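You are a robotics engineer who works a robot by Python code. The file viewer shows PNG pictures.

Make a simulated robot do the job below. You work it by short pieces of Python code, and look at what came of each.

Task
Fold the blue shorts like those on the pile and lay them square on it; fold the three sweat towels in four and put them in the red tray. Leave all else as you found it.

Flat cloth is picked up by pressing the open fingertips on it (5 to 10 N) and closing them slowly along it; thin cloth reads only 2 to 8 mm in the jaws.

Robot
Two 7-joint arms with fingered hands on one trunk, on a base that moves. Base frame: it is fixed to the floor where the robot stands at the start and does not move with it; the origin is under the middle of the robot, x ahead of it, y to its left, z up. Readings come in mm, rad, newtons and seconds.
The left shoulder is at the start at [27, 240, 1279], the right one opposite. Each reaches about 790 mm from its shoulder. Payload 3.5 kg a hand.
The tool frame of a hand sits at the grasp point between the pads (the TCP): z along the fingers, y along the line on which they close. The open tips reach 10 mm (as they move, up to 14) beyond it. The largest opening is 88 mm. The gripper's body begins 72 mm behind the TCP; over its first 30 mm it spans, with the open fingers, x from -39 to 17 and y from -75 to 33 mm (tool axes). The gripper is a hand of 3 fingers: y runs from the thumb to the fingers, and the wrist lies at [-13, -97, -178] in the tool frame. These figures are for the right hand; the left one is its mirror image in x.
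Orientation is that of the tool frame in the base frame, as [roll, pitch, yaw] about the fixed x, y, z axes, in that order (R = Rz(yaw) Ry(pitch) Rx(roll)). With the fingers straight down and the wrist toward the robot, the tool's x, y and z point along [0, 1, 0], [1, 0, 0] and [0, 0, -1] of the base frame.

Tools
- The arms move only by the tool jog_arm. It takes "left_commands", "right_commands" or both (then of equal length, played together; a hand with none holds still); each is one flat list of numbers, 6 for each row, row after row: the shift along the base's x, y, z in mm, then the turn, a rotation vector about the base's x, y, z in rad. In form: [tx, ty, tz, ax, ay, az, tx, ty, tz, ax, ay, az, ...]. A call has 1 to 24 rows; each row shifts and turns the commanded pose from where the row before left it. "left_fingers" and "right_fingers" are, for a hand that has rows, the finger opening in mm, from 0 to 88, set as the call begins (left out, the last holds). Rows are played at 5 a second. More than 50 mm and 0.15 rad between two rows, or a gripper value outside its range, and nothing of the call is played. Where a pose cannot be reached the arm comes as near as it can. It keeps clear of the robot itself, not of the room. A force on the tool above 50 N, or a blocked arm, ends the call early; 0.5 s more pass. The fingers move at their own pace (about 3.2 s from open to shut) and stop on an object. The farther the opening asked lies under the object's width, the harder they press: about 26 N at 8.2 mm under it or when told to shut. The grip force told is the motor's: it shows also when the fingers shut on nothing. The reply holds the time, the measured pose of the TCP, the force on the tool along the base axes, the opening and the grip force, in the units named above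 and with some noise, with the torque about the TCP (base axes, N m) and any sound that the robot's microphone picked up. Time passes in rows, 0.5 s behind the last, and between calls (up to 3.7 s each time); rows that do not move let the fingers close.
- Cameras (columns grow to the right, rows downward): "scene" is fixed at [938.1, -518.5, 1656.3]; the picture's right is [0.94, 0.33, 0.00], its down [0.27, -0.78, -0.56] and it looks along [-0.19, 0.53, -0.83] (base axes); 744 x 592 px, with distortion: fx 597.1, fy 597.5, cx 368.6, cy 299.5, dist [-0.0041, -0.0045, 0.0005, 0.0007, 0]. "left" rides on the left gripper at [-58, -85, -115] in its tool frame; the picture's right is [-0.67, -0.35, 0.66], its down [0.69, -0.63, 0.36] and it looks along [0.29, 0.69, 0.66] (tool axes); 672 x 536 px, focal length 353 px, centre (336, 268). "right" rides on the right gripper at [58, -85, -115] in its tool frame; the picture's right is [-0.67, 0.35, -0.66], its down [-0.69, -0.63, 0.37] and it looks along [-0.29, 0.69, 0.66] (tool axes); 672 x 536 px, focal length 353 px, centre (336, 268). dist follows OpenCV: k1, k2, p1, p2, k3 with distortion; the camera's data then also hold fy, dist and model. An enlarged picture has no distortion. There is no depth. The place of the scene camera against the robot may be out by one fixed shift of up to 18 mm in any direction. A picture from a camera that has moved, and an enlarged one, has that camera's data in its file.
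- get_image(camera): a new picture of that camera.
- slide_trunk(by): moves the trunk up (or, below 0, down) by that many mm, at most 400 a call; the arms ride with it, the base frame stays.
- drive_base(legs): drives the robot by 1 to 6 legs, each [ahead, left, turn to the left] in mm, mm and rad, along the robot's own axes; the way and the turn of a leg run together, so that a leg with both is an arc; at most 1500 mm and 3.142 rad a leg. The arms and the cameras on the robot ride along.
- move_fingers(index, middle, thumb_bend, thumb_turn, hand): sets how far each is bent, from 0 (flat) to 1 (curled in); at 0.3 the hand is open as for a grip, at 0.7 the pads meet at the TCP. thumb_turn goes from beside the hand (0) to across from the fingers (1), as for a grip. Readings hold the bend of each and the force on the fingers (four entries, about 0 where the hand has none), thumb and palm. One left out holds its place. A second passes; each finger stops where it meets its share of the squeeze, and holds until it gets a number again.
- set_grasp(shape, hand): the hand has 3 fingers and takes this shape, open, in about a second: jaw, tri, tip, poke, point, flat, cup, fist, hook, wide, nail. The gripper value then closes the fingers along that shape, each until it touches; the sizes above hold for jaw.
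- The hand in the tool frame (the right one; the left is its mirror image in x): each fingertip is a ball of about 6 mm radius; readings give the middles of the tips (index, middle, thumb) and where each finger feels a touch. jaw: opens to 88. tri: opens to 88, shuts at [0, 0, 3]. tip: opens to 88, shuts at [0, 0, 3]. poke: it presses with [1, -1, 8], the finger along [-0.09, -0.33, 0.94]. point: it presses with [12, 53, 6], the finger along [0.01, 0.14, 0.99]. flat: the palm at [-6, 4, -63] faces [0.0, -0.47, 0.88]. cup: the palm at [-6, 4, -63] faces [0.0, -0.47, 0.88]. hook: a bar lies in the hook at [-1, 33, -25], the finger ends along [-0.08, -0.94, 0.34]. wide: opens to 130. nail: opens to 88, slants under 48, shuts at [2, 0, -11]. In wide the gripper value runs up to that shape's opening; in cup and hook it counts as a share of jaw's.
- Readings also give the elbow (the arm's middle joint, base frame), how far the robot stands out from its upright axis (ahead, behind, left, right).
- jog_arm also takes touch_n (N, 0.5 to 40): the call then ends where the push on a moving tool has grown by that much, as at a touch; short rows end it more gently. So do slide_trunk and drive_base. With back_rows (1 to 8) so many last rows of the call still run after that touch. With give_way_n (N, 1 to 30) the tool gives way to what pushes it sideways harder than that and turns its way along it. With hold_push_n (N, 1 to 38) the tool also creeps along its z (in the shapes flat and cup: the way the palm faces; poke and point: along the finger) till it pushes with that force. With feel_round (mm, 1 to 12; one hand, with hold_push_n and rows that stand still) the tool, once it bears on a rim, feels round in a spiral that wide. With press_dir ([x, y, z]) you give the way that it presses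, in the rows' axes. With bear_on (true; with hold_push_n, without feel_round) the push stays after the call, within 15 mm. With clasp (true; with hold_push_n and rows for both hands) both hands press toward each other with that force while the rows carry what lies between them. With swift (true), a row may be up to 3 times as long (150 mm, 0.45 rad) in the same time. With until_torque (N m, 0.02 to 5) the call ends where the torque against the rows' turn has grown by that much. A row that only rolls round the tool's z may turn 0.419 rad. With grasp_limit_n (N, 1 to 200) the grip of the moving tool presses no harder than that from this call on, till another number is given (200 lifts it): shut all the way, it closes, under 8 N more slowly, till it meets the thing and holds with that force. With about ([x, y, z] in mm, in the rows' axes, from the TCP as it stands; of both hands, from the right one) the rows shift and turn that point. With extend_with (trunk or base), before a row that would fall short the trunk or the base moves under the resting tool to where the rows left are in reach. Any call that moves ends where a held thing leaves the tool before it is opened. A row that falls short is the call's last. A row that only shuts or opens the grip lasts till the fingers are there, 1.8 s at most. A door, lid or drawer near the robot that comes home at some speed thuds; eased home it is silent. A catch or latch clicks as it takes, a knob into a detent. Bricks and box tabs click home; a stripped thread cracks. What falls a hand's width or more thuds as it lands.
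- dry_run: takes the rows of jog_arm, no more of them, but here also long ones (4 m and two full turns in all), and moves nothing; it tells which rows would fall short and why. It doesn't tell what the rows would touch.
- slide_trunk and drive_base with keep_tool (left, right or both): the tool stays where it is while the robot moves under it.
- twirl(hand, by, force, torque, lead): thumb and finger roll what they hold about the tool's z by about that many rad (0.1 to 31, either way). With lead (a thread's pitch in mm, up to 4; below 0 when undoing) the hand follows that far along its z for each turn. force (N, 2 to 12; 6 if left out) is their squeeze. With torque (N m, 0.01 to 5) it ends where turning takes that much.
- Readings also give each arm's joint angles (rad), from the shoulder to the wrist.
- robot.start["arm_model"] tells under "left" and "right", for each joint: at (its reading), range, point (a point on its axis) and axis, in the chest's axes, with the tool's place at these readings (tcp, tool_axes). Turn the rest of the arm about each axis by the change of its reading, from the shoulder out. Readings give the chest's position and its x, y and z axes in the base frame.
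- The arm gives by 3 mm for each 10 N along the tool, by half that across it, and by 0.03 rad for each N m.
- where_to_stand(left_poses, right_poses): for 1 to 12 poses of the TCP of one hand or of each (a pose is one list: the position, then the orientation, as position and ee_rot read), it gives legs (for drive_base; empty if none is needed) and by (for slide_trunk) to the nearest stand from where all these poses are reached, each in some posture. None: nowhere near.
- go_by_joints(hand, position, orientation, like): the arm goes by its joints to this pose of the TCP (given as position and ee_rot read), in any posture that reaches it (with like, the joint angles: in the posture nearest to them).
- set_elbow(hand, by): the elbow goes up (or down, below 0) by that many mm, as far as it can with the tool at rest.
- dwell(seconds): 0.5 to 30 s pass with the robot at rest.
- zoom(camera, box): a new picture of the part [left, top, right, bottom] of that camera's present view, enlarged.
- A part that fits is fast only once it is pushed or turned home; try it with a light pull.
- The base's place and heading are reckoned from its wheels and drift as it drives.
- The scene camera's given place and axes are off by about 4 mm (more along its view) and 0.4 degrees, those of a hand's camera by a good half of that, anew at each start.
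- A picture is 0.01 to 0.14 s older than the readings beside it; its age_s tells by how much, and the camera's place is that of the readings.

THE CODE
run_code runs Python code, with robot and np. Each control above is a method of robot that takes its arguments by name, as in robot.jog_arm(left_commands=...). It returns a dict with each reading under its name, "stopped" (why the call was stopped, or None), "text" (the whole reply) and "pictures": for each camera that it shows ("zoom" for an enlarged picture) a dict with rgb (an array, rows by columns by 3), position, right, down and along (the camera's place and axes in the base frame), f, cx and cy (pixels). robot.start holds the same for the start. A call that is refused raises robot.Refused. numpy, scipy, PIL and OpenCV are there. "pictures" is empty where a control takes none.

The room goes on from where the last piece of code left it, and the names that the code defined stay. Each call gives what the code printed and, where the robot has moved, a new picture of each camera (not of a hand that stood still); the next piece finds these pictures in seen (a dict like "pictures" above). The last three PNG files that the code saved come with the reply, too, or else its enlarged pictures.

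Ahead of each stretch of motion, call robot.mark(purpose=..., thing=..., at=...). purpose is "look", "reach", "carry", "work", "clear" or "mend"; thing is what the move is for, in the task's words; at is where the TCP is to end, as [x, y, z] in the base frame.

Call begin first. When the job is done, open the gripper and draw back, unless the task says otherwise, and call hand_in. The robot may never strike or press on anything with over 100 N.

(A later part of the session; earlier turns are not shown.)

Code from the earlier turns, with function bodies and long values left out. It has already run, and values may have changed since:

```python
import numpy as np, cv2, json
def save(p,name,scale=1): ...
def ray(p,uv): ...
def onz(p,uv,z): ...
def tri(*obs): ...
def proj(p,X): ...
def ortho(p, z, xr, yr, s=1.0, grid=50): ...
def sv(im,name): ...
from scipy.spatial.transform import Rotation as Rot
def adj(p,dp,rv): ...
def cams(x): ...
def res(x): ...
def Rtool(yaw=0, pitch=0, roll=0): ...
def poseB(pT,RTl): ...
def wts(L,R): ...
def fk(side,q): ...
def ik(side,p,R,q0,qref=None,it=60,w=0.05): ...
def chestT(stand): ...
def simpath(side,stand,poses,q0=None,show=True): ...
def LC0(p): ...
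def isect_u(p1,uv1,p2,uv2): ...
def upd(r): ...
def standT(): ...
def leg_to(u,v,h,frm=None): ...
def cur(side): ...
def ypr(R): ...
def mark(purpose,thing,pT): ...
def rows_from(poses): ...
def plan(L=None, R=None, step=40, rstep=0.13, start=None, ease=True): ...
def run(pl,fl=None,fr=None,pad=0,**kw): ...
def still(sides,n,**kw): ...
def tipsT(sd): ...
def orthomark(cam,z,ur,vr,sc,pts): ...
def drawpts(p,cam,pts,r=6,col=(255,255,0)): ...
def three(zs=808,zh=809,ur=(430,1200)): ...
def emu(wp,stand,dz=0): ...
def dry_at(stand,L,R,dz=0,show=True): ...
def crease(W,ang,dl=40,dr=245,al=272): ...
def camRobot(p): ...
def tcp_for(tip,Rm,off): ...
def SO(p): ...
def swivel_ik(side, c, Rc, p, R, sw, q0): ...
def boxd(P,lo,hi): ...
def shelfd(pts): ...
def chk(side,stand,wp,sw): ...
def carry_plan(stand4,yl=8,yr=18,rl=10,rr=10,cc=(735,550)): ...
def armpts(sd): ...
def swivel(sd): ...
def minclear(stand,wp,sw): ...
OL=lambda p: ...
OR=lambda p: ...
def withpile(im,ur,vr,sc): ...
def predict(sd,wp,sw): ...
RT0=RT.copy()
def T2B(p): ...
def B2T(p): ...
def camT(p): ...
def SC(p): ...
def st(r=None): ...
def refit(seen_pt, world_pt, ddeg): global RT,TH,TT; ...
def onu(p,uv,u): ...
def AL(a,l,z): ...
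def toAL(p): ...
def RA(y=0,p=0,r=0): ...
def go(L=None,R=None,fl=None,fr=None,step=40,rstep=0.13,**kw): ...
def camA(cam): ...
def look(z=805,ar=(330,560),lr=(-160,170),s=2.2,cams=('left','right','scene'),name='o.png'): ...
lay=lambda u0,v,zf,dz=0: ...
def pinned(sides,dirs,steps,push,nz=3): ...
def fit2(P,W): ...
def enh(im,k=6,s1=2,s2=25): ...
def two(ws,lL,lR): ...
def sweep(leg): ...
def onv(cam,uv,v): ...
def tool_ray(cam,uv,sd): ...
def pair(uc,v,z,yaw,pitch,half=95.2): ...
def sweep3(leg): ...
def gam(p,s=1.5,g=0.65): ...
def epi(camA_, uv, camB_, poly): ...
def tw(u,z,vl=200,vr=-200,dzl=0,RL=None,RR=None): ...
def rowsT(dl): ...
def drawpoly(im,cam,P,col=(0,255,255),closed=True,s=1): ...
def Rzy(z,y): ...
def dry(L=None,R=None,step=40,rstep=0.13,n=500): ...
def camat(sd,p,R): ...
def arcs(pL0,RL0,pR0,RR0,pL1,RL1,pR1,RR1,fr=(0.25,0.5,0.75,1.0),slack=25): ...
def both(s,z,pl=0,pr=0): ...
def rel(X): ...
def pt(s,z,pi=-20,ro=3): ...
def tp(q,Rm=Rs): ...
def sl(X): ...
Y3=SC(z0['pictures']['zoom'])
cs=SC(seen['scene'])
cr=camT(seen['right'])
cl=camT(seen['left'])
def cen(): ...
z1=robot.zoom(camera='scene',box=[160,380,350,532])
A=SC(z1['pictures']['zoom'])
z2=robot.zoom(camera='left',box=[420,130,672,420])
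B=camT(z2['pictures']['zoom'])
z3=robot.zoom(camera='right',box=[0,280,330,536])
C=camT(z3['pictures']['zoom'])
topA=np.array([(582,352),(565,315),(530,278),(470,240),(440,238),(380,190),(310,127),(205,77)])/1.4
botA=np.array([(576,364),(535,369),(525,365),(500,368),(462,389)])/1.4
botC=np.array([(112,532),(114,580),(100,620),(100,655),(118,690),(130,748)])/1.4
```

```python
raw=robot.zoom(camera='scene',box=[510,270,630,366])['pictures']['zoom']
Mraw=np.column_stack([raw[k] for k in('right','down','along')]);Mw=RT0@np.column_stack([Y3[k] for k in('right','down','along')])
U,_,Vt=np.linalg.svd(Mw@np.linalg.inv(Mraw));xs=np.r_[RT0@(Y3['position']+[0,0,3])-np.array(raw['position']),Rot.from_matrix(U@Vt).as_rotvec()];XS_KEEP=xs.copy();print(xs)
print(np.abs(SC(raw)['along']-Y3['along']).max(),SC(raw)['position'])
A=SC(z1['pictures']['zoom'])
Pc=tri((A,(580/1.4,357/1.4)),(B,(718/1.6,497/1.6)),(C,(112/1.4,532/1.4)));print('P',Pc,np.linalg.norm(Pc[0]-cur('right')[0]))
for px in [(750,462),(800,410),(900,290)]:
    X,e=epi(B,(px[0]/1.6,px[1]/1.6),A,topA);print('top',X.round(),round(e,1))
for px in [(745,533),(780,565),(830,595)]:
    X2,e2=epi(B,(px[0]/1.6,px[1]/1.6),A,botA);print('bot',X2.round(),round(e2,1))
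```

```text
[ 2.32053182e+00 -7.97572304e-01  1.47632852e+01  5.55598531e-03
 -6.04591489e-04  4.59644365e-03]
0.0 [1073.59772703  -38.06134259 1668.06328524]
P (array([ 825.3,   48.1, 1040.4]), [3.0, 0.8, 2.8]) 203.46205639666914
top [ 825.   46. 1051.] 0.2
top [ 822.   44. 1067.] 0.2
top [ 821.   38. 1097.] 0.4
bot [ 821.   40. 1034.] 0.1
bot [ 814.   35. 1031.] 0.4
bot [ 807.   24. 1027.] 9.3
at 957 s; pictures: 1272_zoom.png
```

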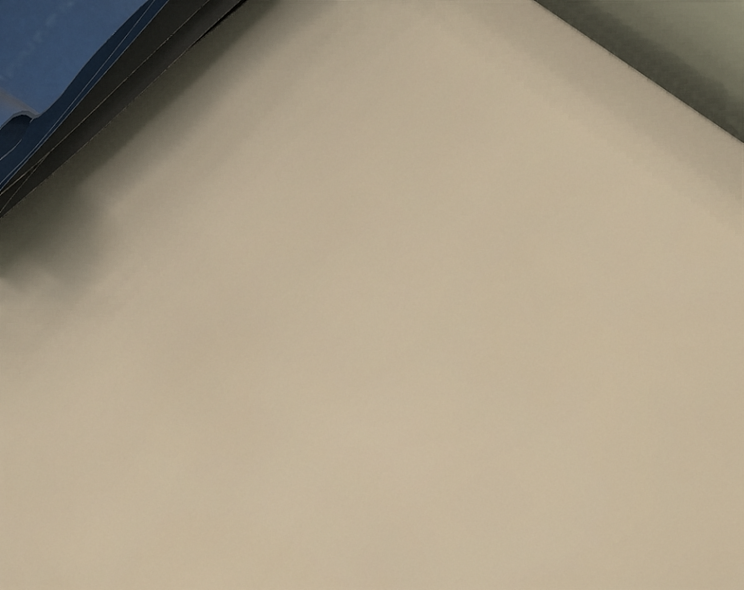

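```python
RLg=Rtool(-15,0,-75);GL=np.array([815,32,1051.])
mark('reach','yellow sweat towel',GL)
r=go(L=[((815,150,1068),Rtool(-5,4,-70)),(GL-55*RLg[:,2],RLg)],step=28,fl=32)
z1=robot.zoom(camera='scene',box=[190,370,350,498]);A=SC(z1['pictures']['zoom']);sv(gam(z1['pictures']['zoom'],1.4,0.7),'a.png')
z2=robot.zoom(camera='left',box=[290,200,590,440]);B=camT(z2['pictures']['zoom']);sv(gam(z2['pictures']['zoom'],1.5,0.8),'b.png')
```

```text
stopped: None t 958.5
stand [321.4  60.7  -3.4] chest z 1214.4
left [ 828.8   83.  1065.3] [-15.    0.4 -74.9] F [-0.7 -1.   3.3] gap 31.0 grip 0.1 elb [ 626.  481. 1235.] q [ 1.43  1.11 -1.69  1.81  1.04  0.35  1.67]
right [ 848.2  -20.2 1230.6] [ 0.  14.9 10.3] F [-0.8  1.5  0.4] gap 0.0 grip 25.7 elb [ 635. -307. 1237.] q [ 1.47  0.77 -0.71  1.9   1.52 -1.96  1.84]
at 961 s; pictures: scene, left, a.png, b.png
```

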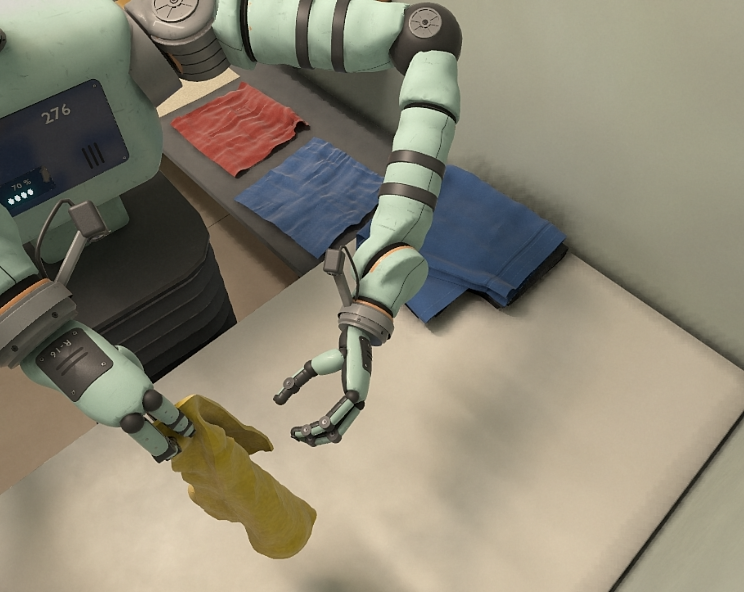

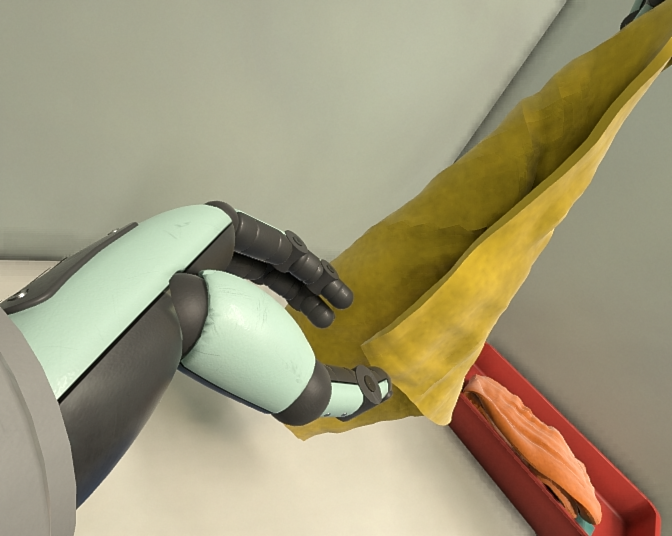

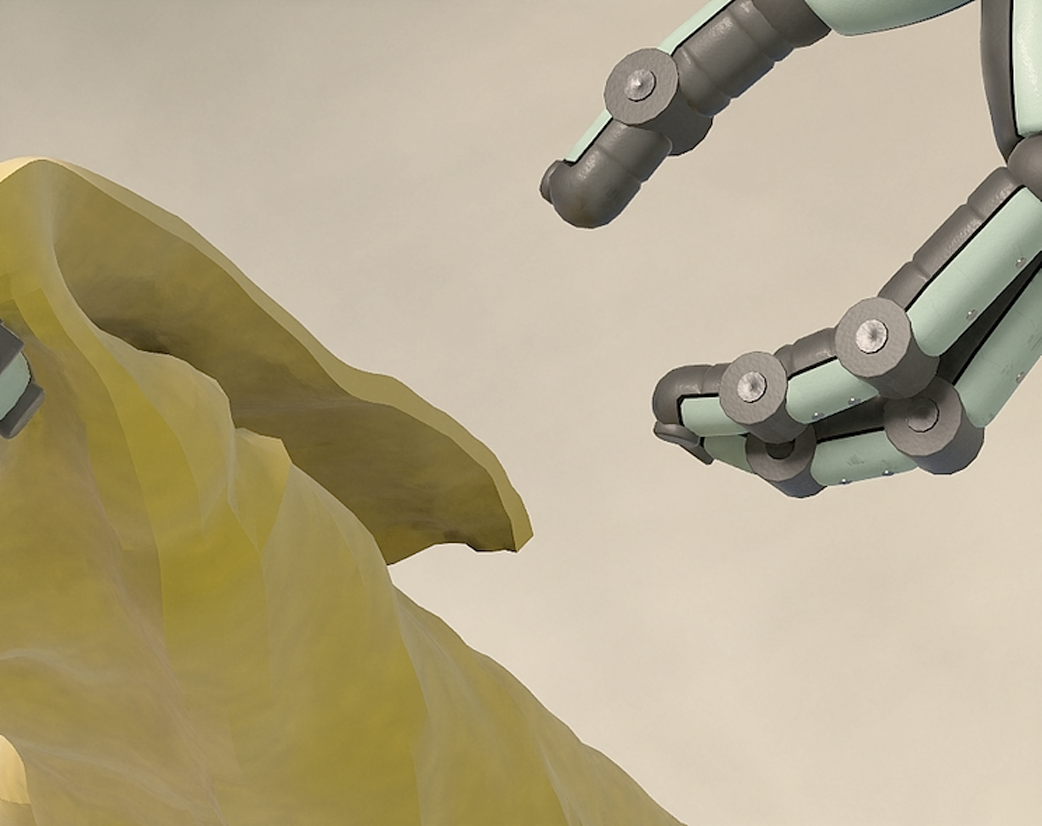

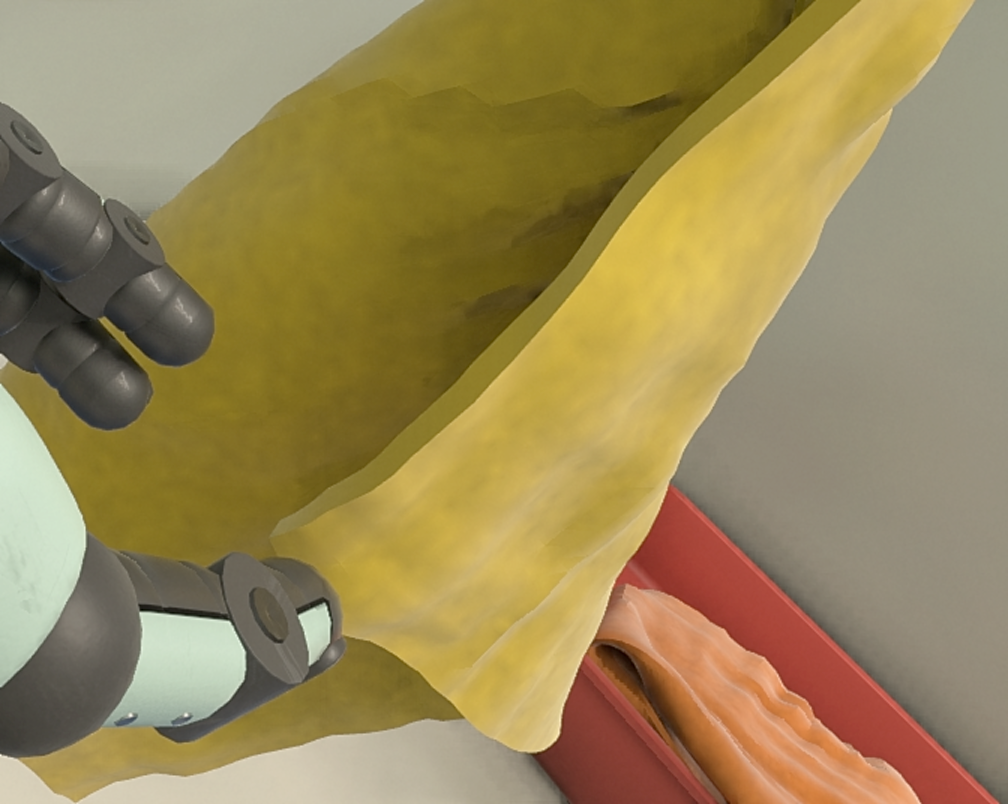

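```python
Pc=tri((A,(524/1.4,543/1.4)),(B,(274/1.5,530/1.5)));print(Pc)
topA=np.array([(526,540),(512,495),(485,452),(440,415),(390,385),(345,375),(280,315),(180,225)])/1.4
for px in [(320,503),(370,475),(450,405),(560,290)]:
    X,e=epi(B,(px[0]/1.5,px[1]/1.5),A,topA);print('top',X.round(),round(e,1))
botA=np.array([(518,551),(478,551),(462,543),(430,545),(387,566)])/1.4
for px in [(345,636),(385,642),(430,685)]:
    X,e=epi(B,(px[0]/1.5,px[1]/1.5),A,botA);print('bot',X.round(),round(e,1))
```

```text
(array([ 832.4,   42.5, 1034.8]), [2.3, 2.3])
top [ 825.   46. 1049.] 0.4
top [ 823.   45. 1059.] 0.9
top [ 821.   41. 1075.] 0.2
top [ 822.   35. 1097.] 0.2
bot [ 815.   25. 1021.] 7.4
bot [ 810.   22. 1025.] 35.0
bot [ 800.   20. 1025.] 73.3
at 961 s; pictures: none, as the robot has not moved
```

```python
GL=np.array([816,29,1050.])
r=go(L=[(GL,RLg)],step=18)
z2=robot.zoom(camera='left',box=[260,220,520,428]);sv(gam(z2['pictures']['zoom'],1.2,0.8),'c.png')
r=still(['left'],7,left_fingers=0,grasp_limit_n=200);st(r)
z1=robot.zoom(camera='scene',box=[190,370,350,498]);sv(gam(z1['pictures']['zoom'],1.3,0.7),'a.png')
z2=robot.zoom(camera='left',box=[260,220,520,428]);sv(gam(z2['pictures']['zoom'],1.3,0.8),'b.png')
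```

```text
stopped: None t 964.5
stand [321.5  60.8  -3.4] chest z 1214.4
left [ 816.7   29.7 1050. ] [-15.1  -0.2 -75.1] F [-0.7 -0.4  1.9] gap 31.0 grip 0.0 elb [ 632.  465. 1168.] q [ 1.18  0.97 -1.36  1.81  1.29  0.07  1.42]
right [ 848.5  -20.6 1230.7] [ 0.  14.9 10.3] F [-0.5 -0.4  0.2] gap 0.0 grip 26.3 elb [ 635. -307. 1237.] q [ 1.47  0.77 -0.71  1.9   1.52 -1.96  1.84]
stopped: None t 968.6
stand [321.5  60.8  -3.4] chest z 1214.4
left [ 816.2   29.2 1049.6] [-15.   -0.1 -75.1] F [-0.4 -0.3  1.8] gap 0.0 grip 26.2 elb [ 631.  465. 1165.] q [ 1.17  0.96 -1.35  1.81  1.3   0.06  1.42]
right [ 848.5  -20.7 1230.6] [ 0.  14.9 10.3] F [-0.4 -0.3  0.2] gap 0.0 grip 25.8 elb [ 635. -307. 1237.] q [ 1.47  0.77 -0.71  1.9   1.52 -1.96  1.84]
at 970 s; pictures: scene, left, c.png, a.png, b.png
```

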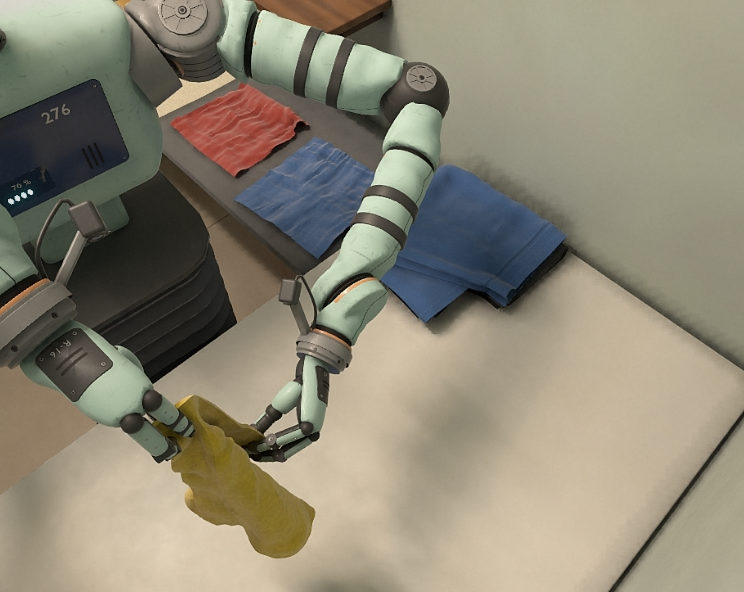

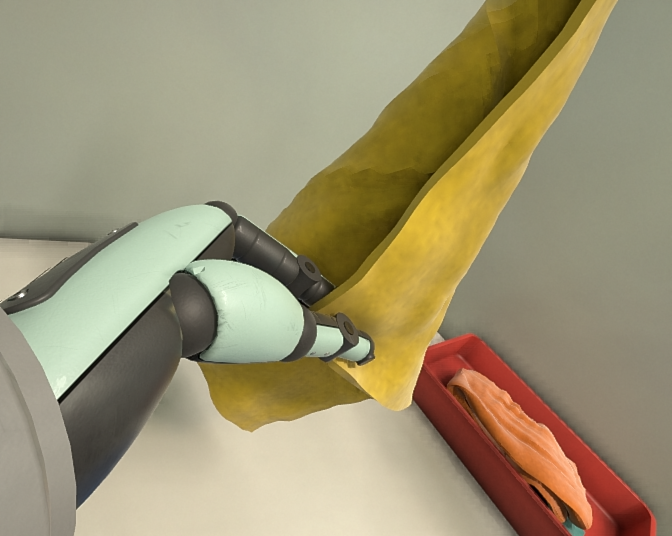

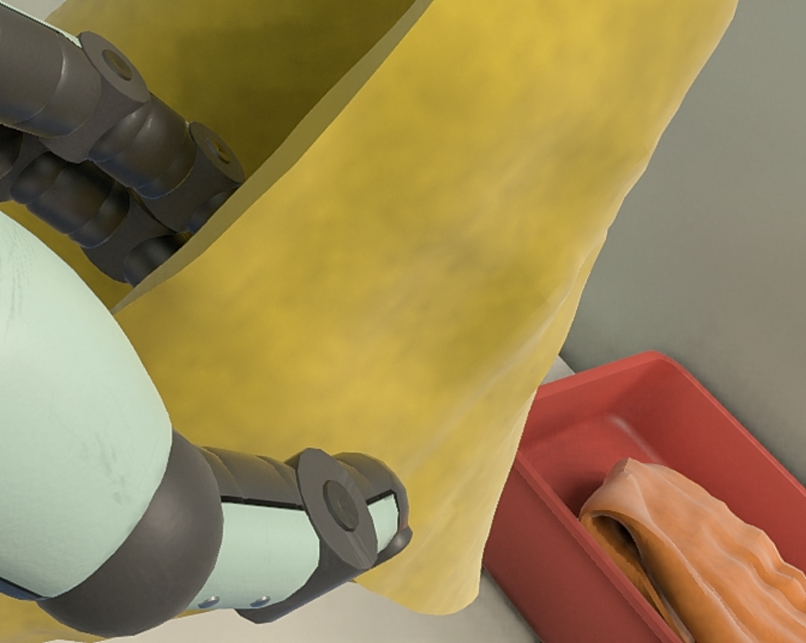

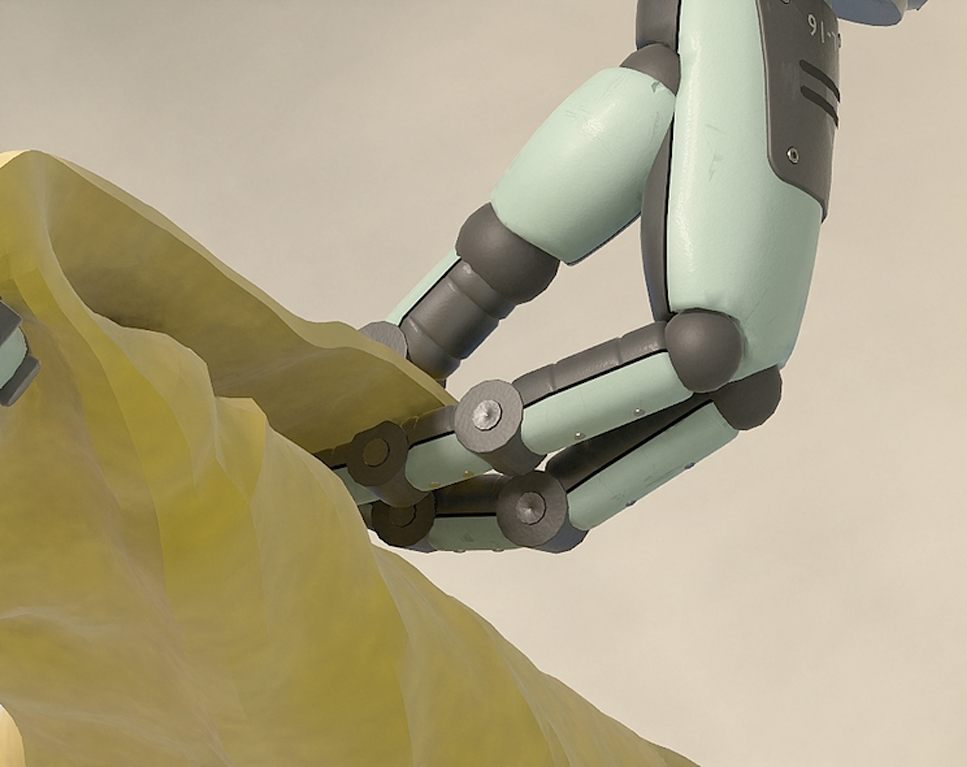

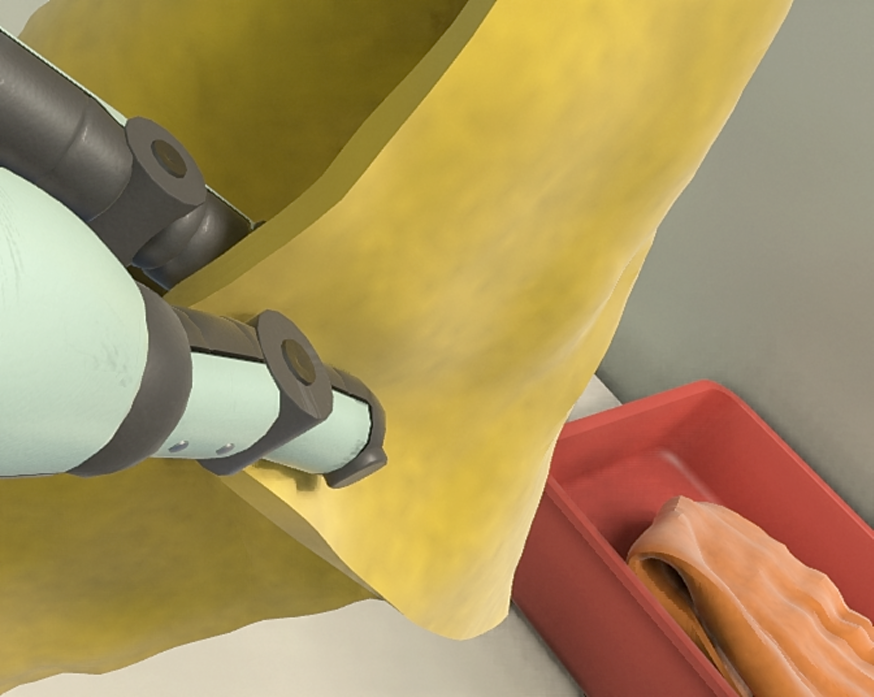

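```python
print(cur('left'),cur('right'))
p=robot.get_image(camera='scene')['pictures']['scene']
from PIL import Image
Image.fromarray(p['rgb']).save('s0.png')
p=robot.get_image(camera='left')['pictures']['left']
Image.fromarray(p['rgb']).save('l0.png')
p=robot.get_image(camera='right')['pictures']['right']
Image.fromarray(p['rgb']).save('r0.png')
```

```text
(array([ 816.19223702,   29.17199309, 1049.6       ]), array([[ 0.06497493,  0.96585065, -0.2508202 ],
       [ 0.24853069, -0.2590939 , -0.93332891],
       [-0.96644232, -0.00169353, -0.25687814]])) (array([ 848.51848985,  -20.7157146 , 1230.6       ]), array([[-4.65557128e-02,  9.66260287e-01,  2.53325133e-01],
       [ 9.83799207e-01,  4.00523897e-04,  1.79273421e-01],
       [ 1.73123324e-01,  2.57567267e-01, -9.50624751e-01]]))
at 970 s; pictures: s0.png, l0.png, r0.png
```

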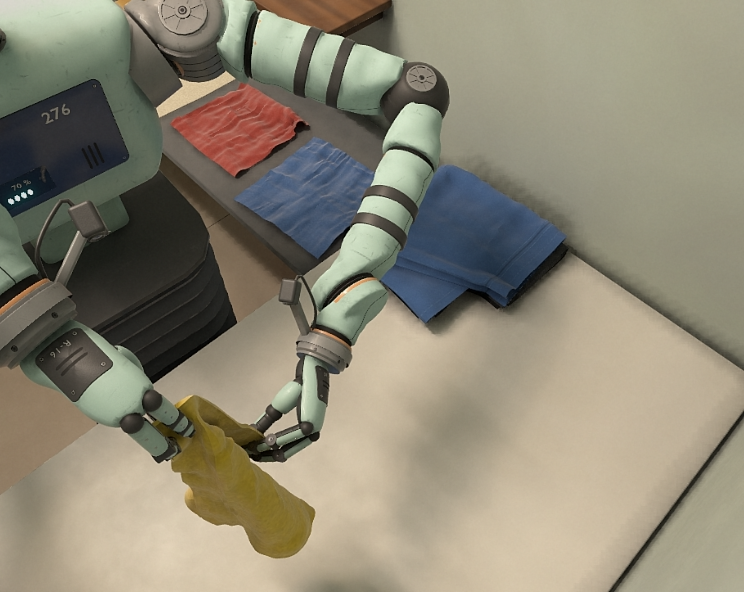

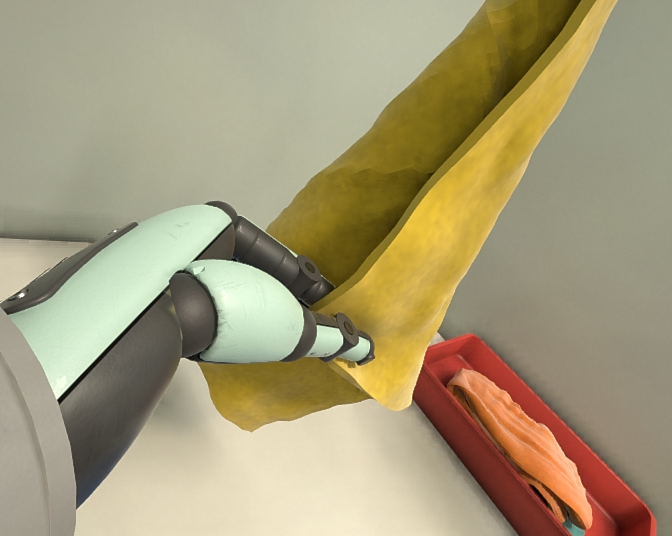

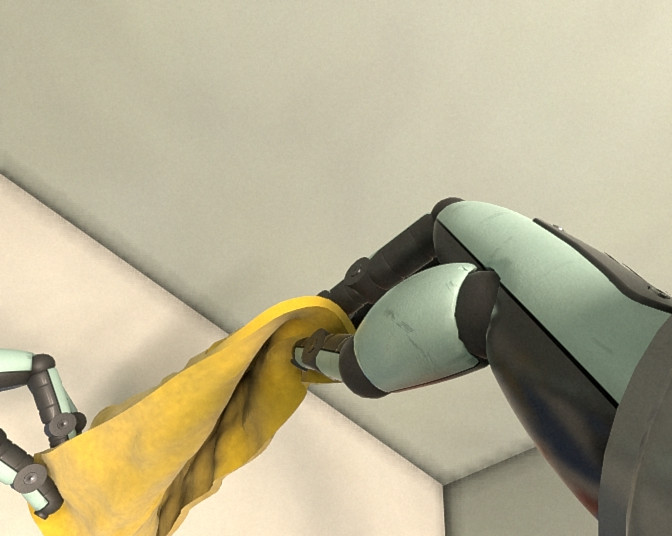

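```python
RLh=Rtool(-15,0,-20);RRh=Rtool(15,0,20)
pL0,RL0=cur('left');pR0,RR0=cur('right')
pL1=np.array([840,115,1120.]);pR1=np.array([840,-90,1120.])
L,R=arcs(pL0,RL0,pR0,RR0,pL1,RLh,pR1,RRh,slack=15)
for a,b in zip(L,R): print(a[0].round(),b[0].round(),np.linalg.norm(a[0]-b[0]).round())
dry(L,R)
path=[(848,1080),(830,1050),(795,1025),(755,998),(720,970),(694,942)]
L2=L+[((u,115,z),RLh) for u,z in path];R2=R+[((u,-90,z),RRh) for u,z in path]
dry(L2,R2)
```

```text
[ 821.   57. 1060.] [ 848.  -45. 1210.] 184.0
[ 826.   81. 1075.] [ 846.  -64. 1185.] 183.0
[ 833.  101. 1095.] [ 843.  -80. 1155.] 191.0
[ 840.  115. 1120.] [ 840.  -90. 1120.] 205.0
9 every row is in reach
left fingertips at the last pose, as now bent (base frame): [[792.0, -305.0, 1118.0], [800.0, -292.0, 1113.0], [788.0, -296.0, 1117.0]]
right fingertips at the last pose, as now bent (base frame): [[703.0, -473.0, 1119.0], [698.0, -487.0, 1113.0], [694.0, -477.0, 1118.0]]
15 every row is in reach
left fingertips at the last pose, as now bent (base frame): [[662.0, -239.0, 940.0], [670.0, -227.0, 935.0], [657.0, -230.0, 939.0]]
right fingertips at the last pose, as now bent (base frame): [[573.0, -407.0, 941.0], [568.0, -421.0, 935.0], [564.0, -411.0, 940.0]]
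at 970 s; pictures: scene
```

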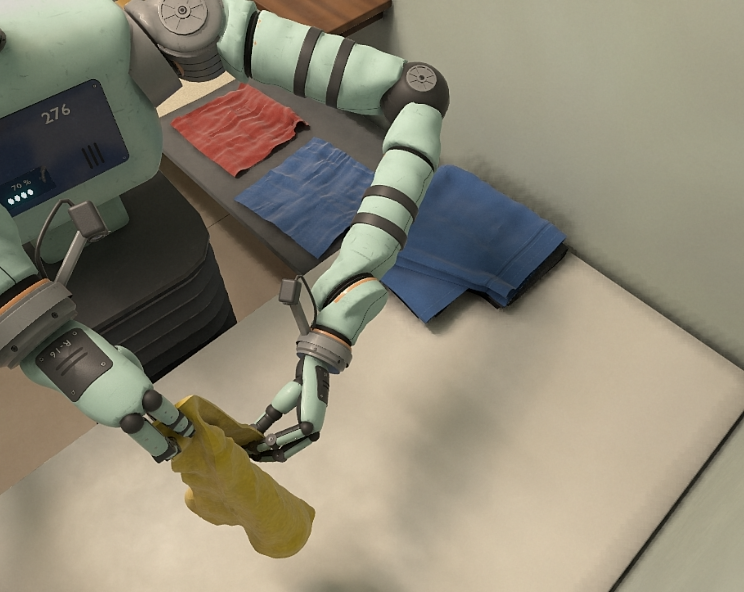

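```python
pL1=np.array([840,135,1110.]);pR1=np.array([840,-68,1110.])
L,R=arcs(pL0,RL0,pR0,RR0,pL1,RLh,pR1,RRh,slack=15)
mark('work','yellow sweat towel',pR1)
r=go(L,R,step=30)
```

```text
stopped: None t 972.7
stand [321.5  60.8  -3.4] chest z 1212.5
left [ 840.1  134.1 1109.8] [-14.7  -0.2 -20. ] F [-0.8 -0.4 -0.4] gap 0.0 grip 26.1 elb [ 617.  474. 1315.] q [ 1.74  1.19 -1.52  1.94  1.64 -0.91  1.44]
right [ 839.7  -66.5 1109.3] [15.   0.  19.6] F [-0.7 -0.   0.8] gap 0.0 grip 25.8 elb [ 594. -352. 1140.] q [ 1.08  0.82 -0.54  1.83  1.66 -1.66  1.29]
at 973 s; pictures: scene, right, left
```

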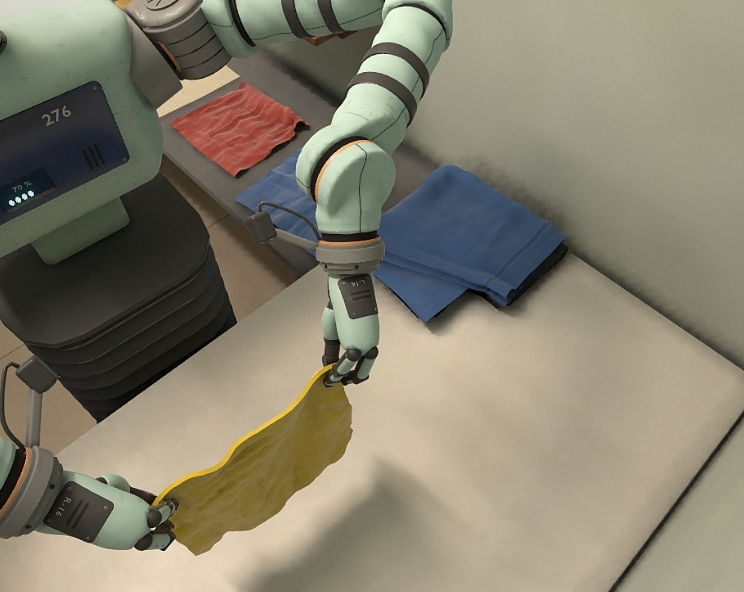

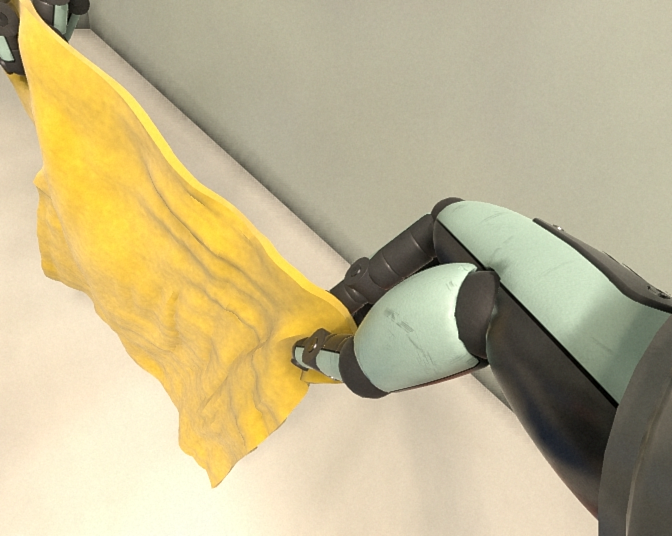

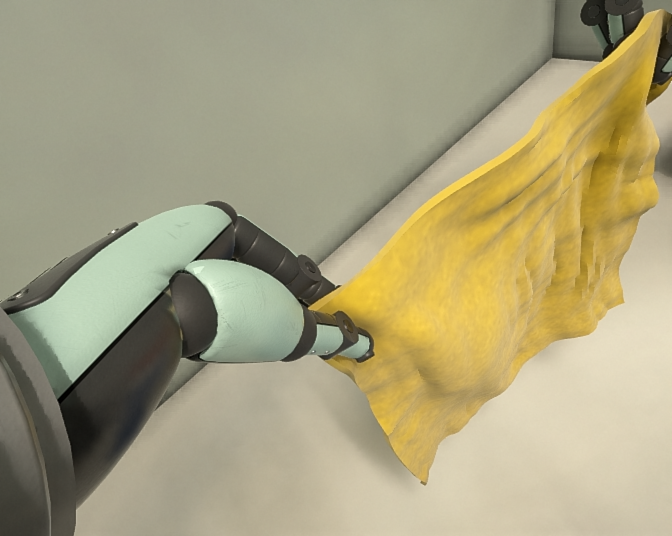

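```python
S=robot.get_image(camera='scene')['pictures']['scene'];Lp=robot.get_image(camera='left')['pictures']['left'];Rp=robot.get_image(camera='right')['pictures']['right']
Z=robot.zoom(camera='scene',box=[120,340,400,580])['pictures']['zoom']
sv(Z['rgb'],'z.png');sv(Lp['rgb'],'l0.png');sv(Rp['rgb'],'r0.png');print(Z['rgb'].shape)
```

```text
(590, 744, 3)
at 975 s; pictures: z.png, l0.png, r0.png
```

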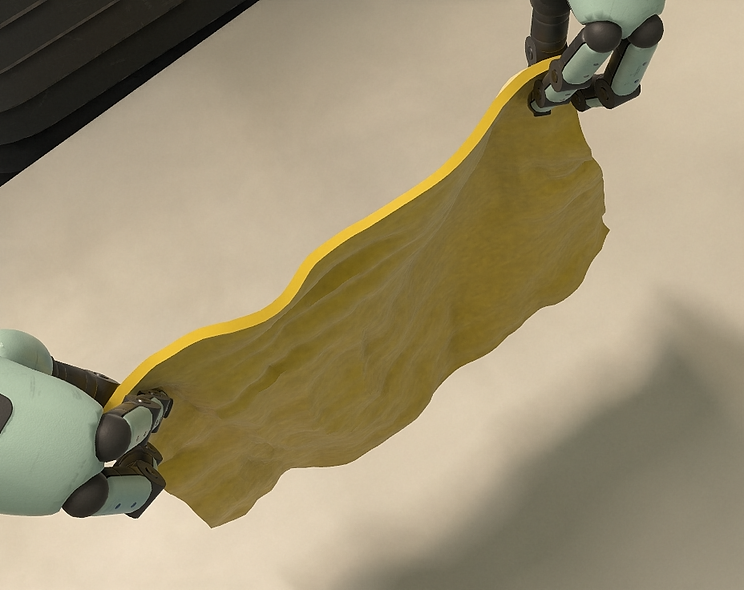

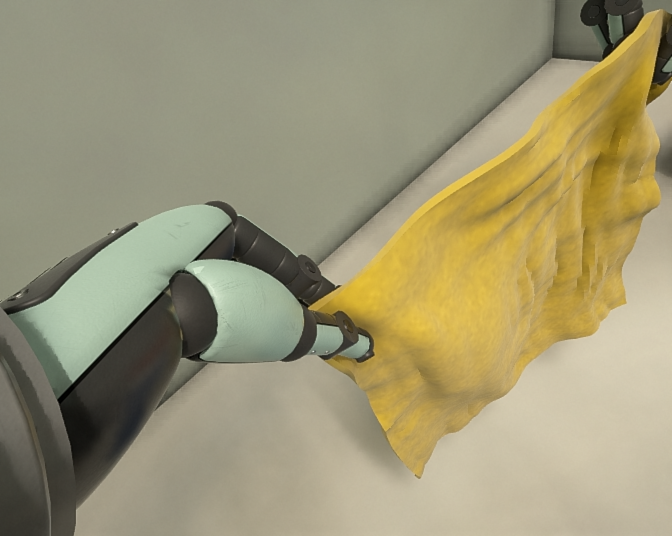

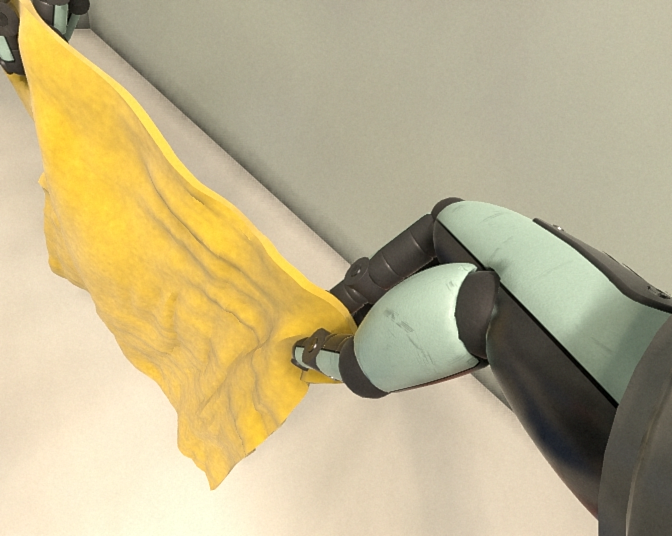

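```python
cz=SC(Z);cl=camT(Lp);cr=camT(Rp)
print('low R',tri((cz,(212,527)),(cl,(626,303)),(cr,(213,489))))
print('low L',tri((cz,(609,230)),(cl,(418,478)),(cr,(42,180))))
print('low L2',tri((cz,(609,230)),(cl,(418,478))))
print(tipsT('left'),tipsT('right'))
```

```text
low R (array([811.2, -82.9, 875.5]), [1.6, 0.6, 1.3])
low L (array([840.5, 160.2, 976.7]), [27.5, 26.0, 21.8])
low L2 (array([835.7, 167.7, 882.1]), [0.3, 0.3])
[[ 844.78842893  125.5303447  1107.56624328]
 [ 843.33176327  141.69744174 1102.45516722]
 [ 835.55918977  132.12461646 1106.98596377]] [[ 838.72573156  -60.18804671 1108.47984004]
 [ 840.97645316  -74.79886713 1103.24742387]
 [ 832.4554207   -68.09656561 1107.50079432]]
at 975 s; pictures: none, as the robot has not moved
```

```python
path=[(845,1075),(828,1046),(792,1021),(752,991),(715,960),(688,928)]
L=[((u,140,z),RLh) for u,z in path];R=[((u,-68,z),RRh) for u,z in path]
mark('work','yellow sweat towel',(688,-68,928))
r=go(L,R,step=22)
S=robot.get_image(camera='scene')['pictures']['scene']
Z=robot.zoom(camera='scene',box=[60,330,400,592])['pictures']['zoom']
sv(ortho(SC(Z),806,(600,900),(-160,230),2.2),'o.png')
```

```text
stopped: None t 977.7
stand [321.5  60.8  -3.4] chest z 1212.2
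left [687.6 139.9 929. ] [-15.3   0.2 -20.3] F [-0.2 -1.6  0.6] gap 0.0 grip 25.4 elb [ 601.  507. 1187.] q [ 1.18  1.16 -1.55  2.41  0.69 -1.1   2.12]
right [687.2 -68.5 928.6] [14.8  0.2 20.3] F [0.6 1.7 0.9] gap 0.0 grip 26.5 elb [ 448. -389. 1017.] q [ 0.4   0.84 -0.59  2.33  1.1  -1.43  1.31]
at 978 s; pictures: scene, right, left, o.png
```

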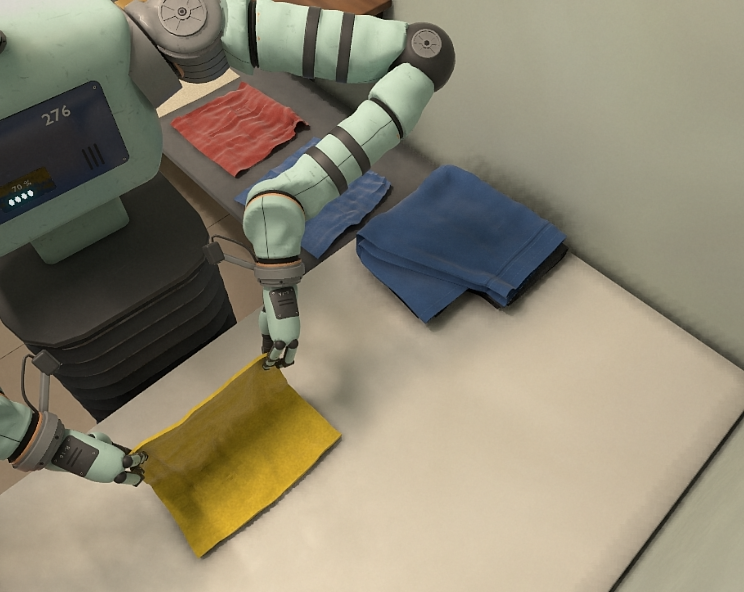

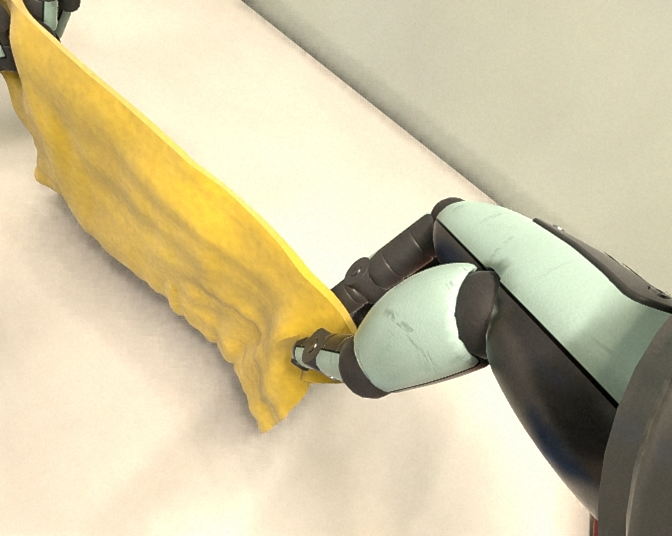

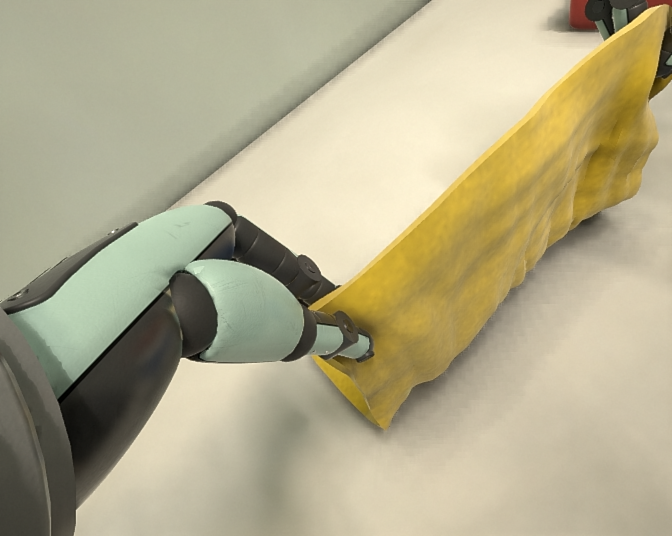

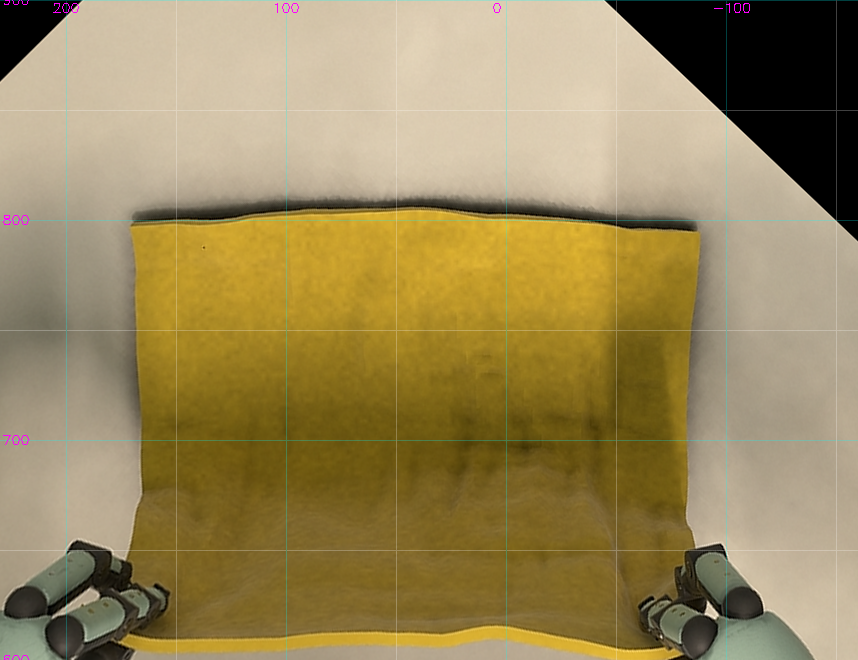

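```python
Z1=robot.zoom(camera='scene',box=[235,325,325,397])['pictures']['zoom'];Z2=robot.zoom(camera='scene',box=[95,425,185,497])['pictures']['zoom']
a=ortho(SC(Z1),935,(650,730),(100,200),6);b=ortho(SC(Z2),935,(650,730),(-130,-30),6)
sv(np.hstack([a,b]),'o.png')
ZL=robot.zoom(camera='left',box=[570,0,672,110])['pictures']['zoom'];ZR=robot.zoom(camera='right',box=[0,0,110,110])['pictures']['zoom']
sv(np.hstack([ZR['rgb'],ZL['rgb']]),'z.png');sv(np.hstack([Z1['rgb'],Z2['rgb']]),'z2.png')
```

```text
at 978 s; pictures: o.png, z.png, z2.png
```

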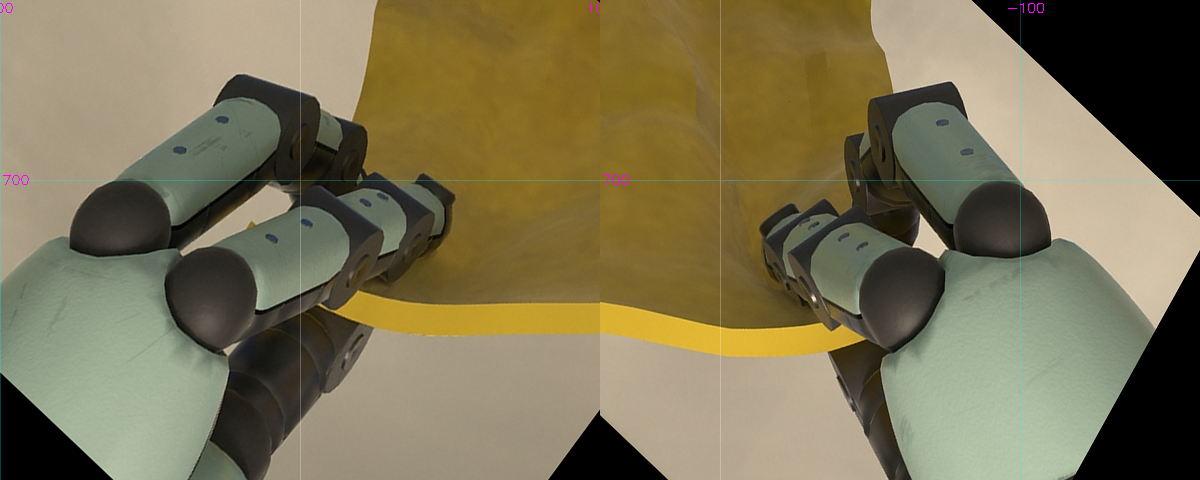

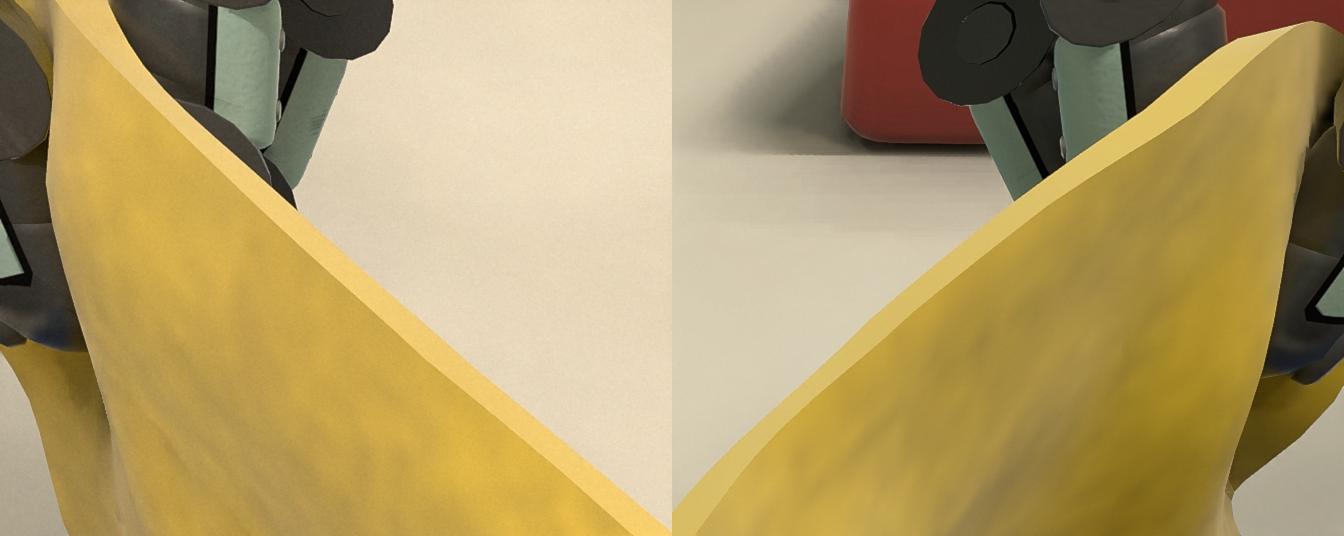

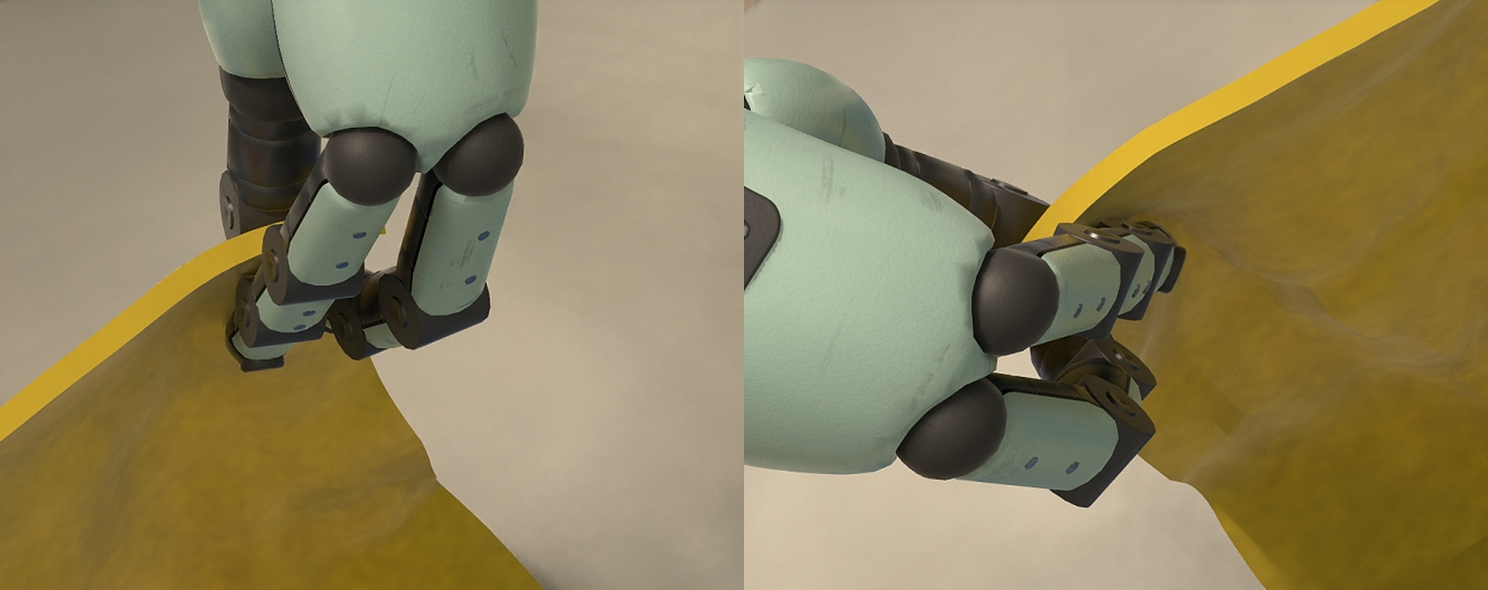

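```python
pp=[(700,916,-8),(730,896,-18),(757,862,-28),(772.5,824,-36)]
L=[((u+1.5*i/3,140+5*i/3,z),Rtool(-15,p,-20)) for i,(u,z,p) in enumerate(pp)]
R=[((u-1.5*i/3,-68+4*i/3,z),Rtool(15,p,20)) for i,(u,z,p) in enumerate(pp)]
mark('work','yellow sweat towel',R[-1][0])
r=go(L,R,step=16,rstep=0.07)
Z=robot.zoom(camera='scene',box=[90,340,390,580])['pictures']['zoom']
sv(ortho(SC(Z),812,(620,880),(-160,230),2.2),'o.png')
```

```text
stopped: None t 981.4
stand [321.5  60.8  -3.4] chest z 1212.5
left [774.3 145.8 823.6] [-15.  -36.  -19.8] F [-0.5 -0.4  0.3] gap 0.0 grip 25.5 elb [ 664.  408. 1169.] q [ 1.33  0.78 -1.7   1.47  1.94 -0.92  1.12]
right [771.9 -64.  823.4] [ 15.4 -36.2  20.3] F [-0.2  0.9  0.4] gap 0.0 grip 25.8 elb [ 572. -297. 1039.] q [ 0.84  0.55 -0.83  1.35  1.66 -1.66  1.12]
at 982 s; pictures: scene, right, left, o.png
```

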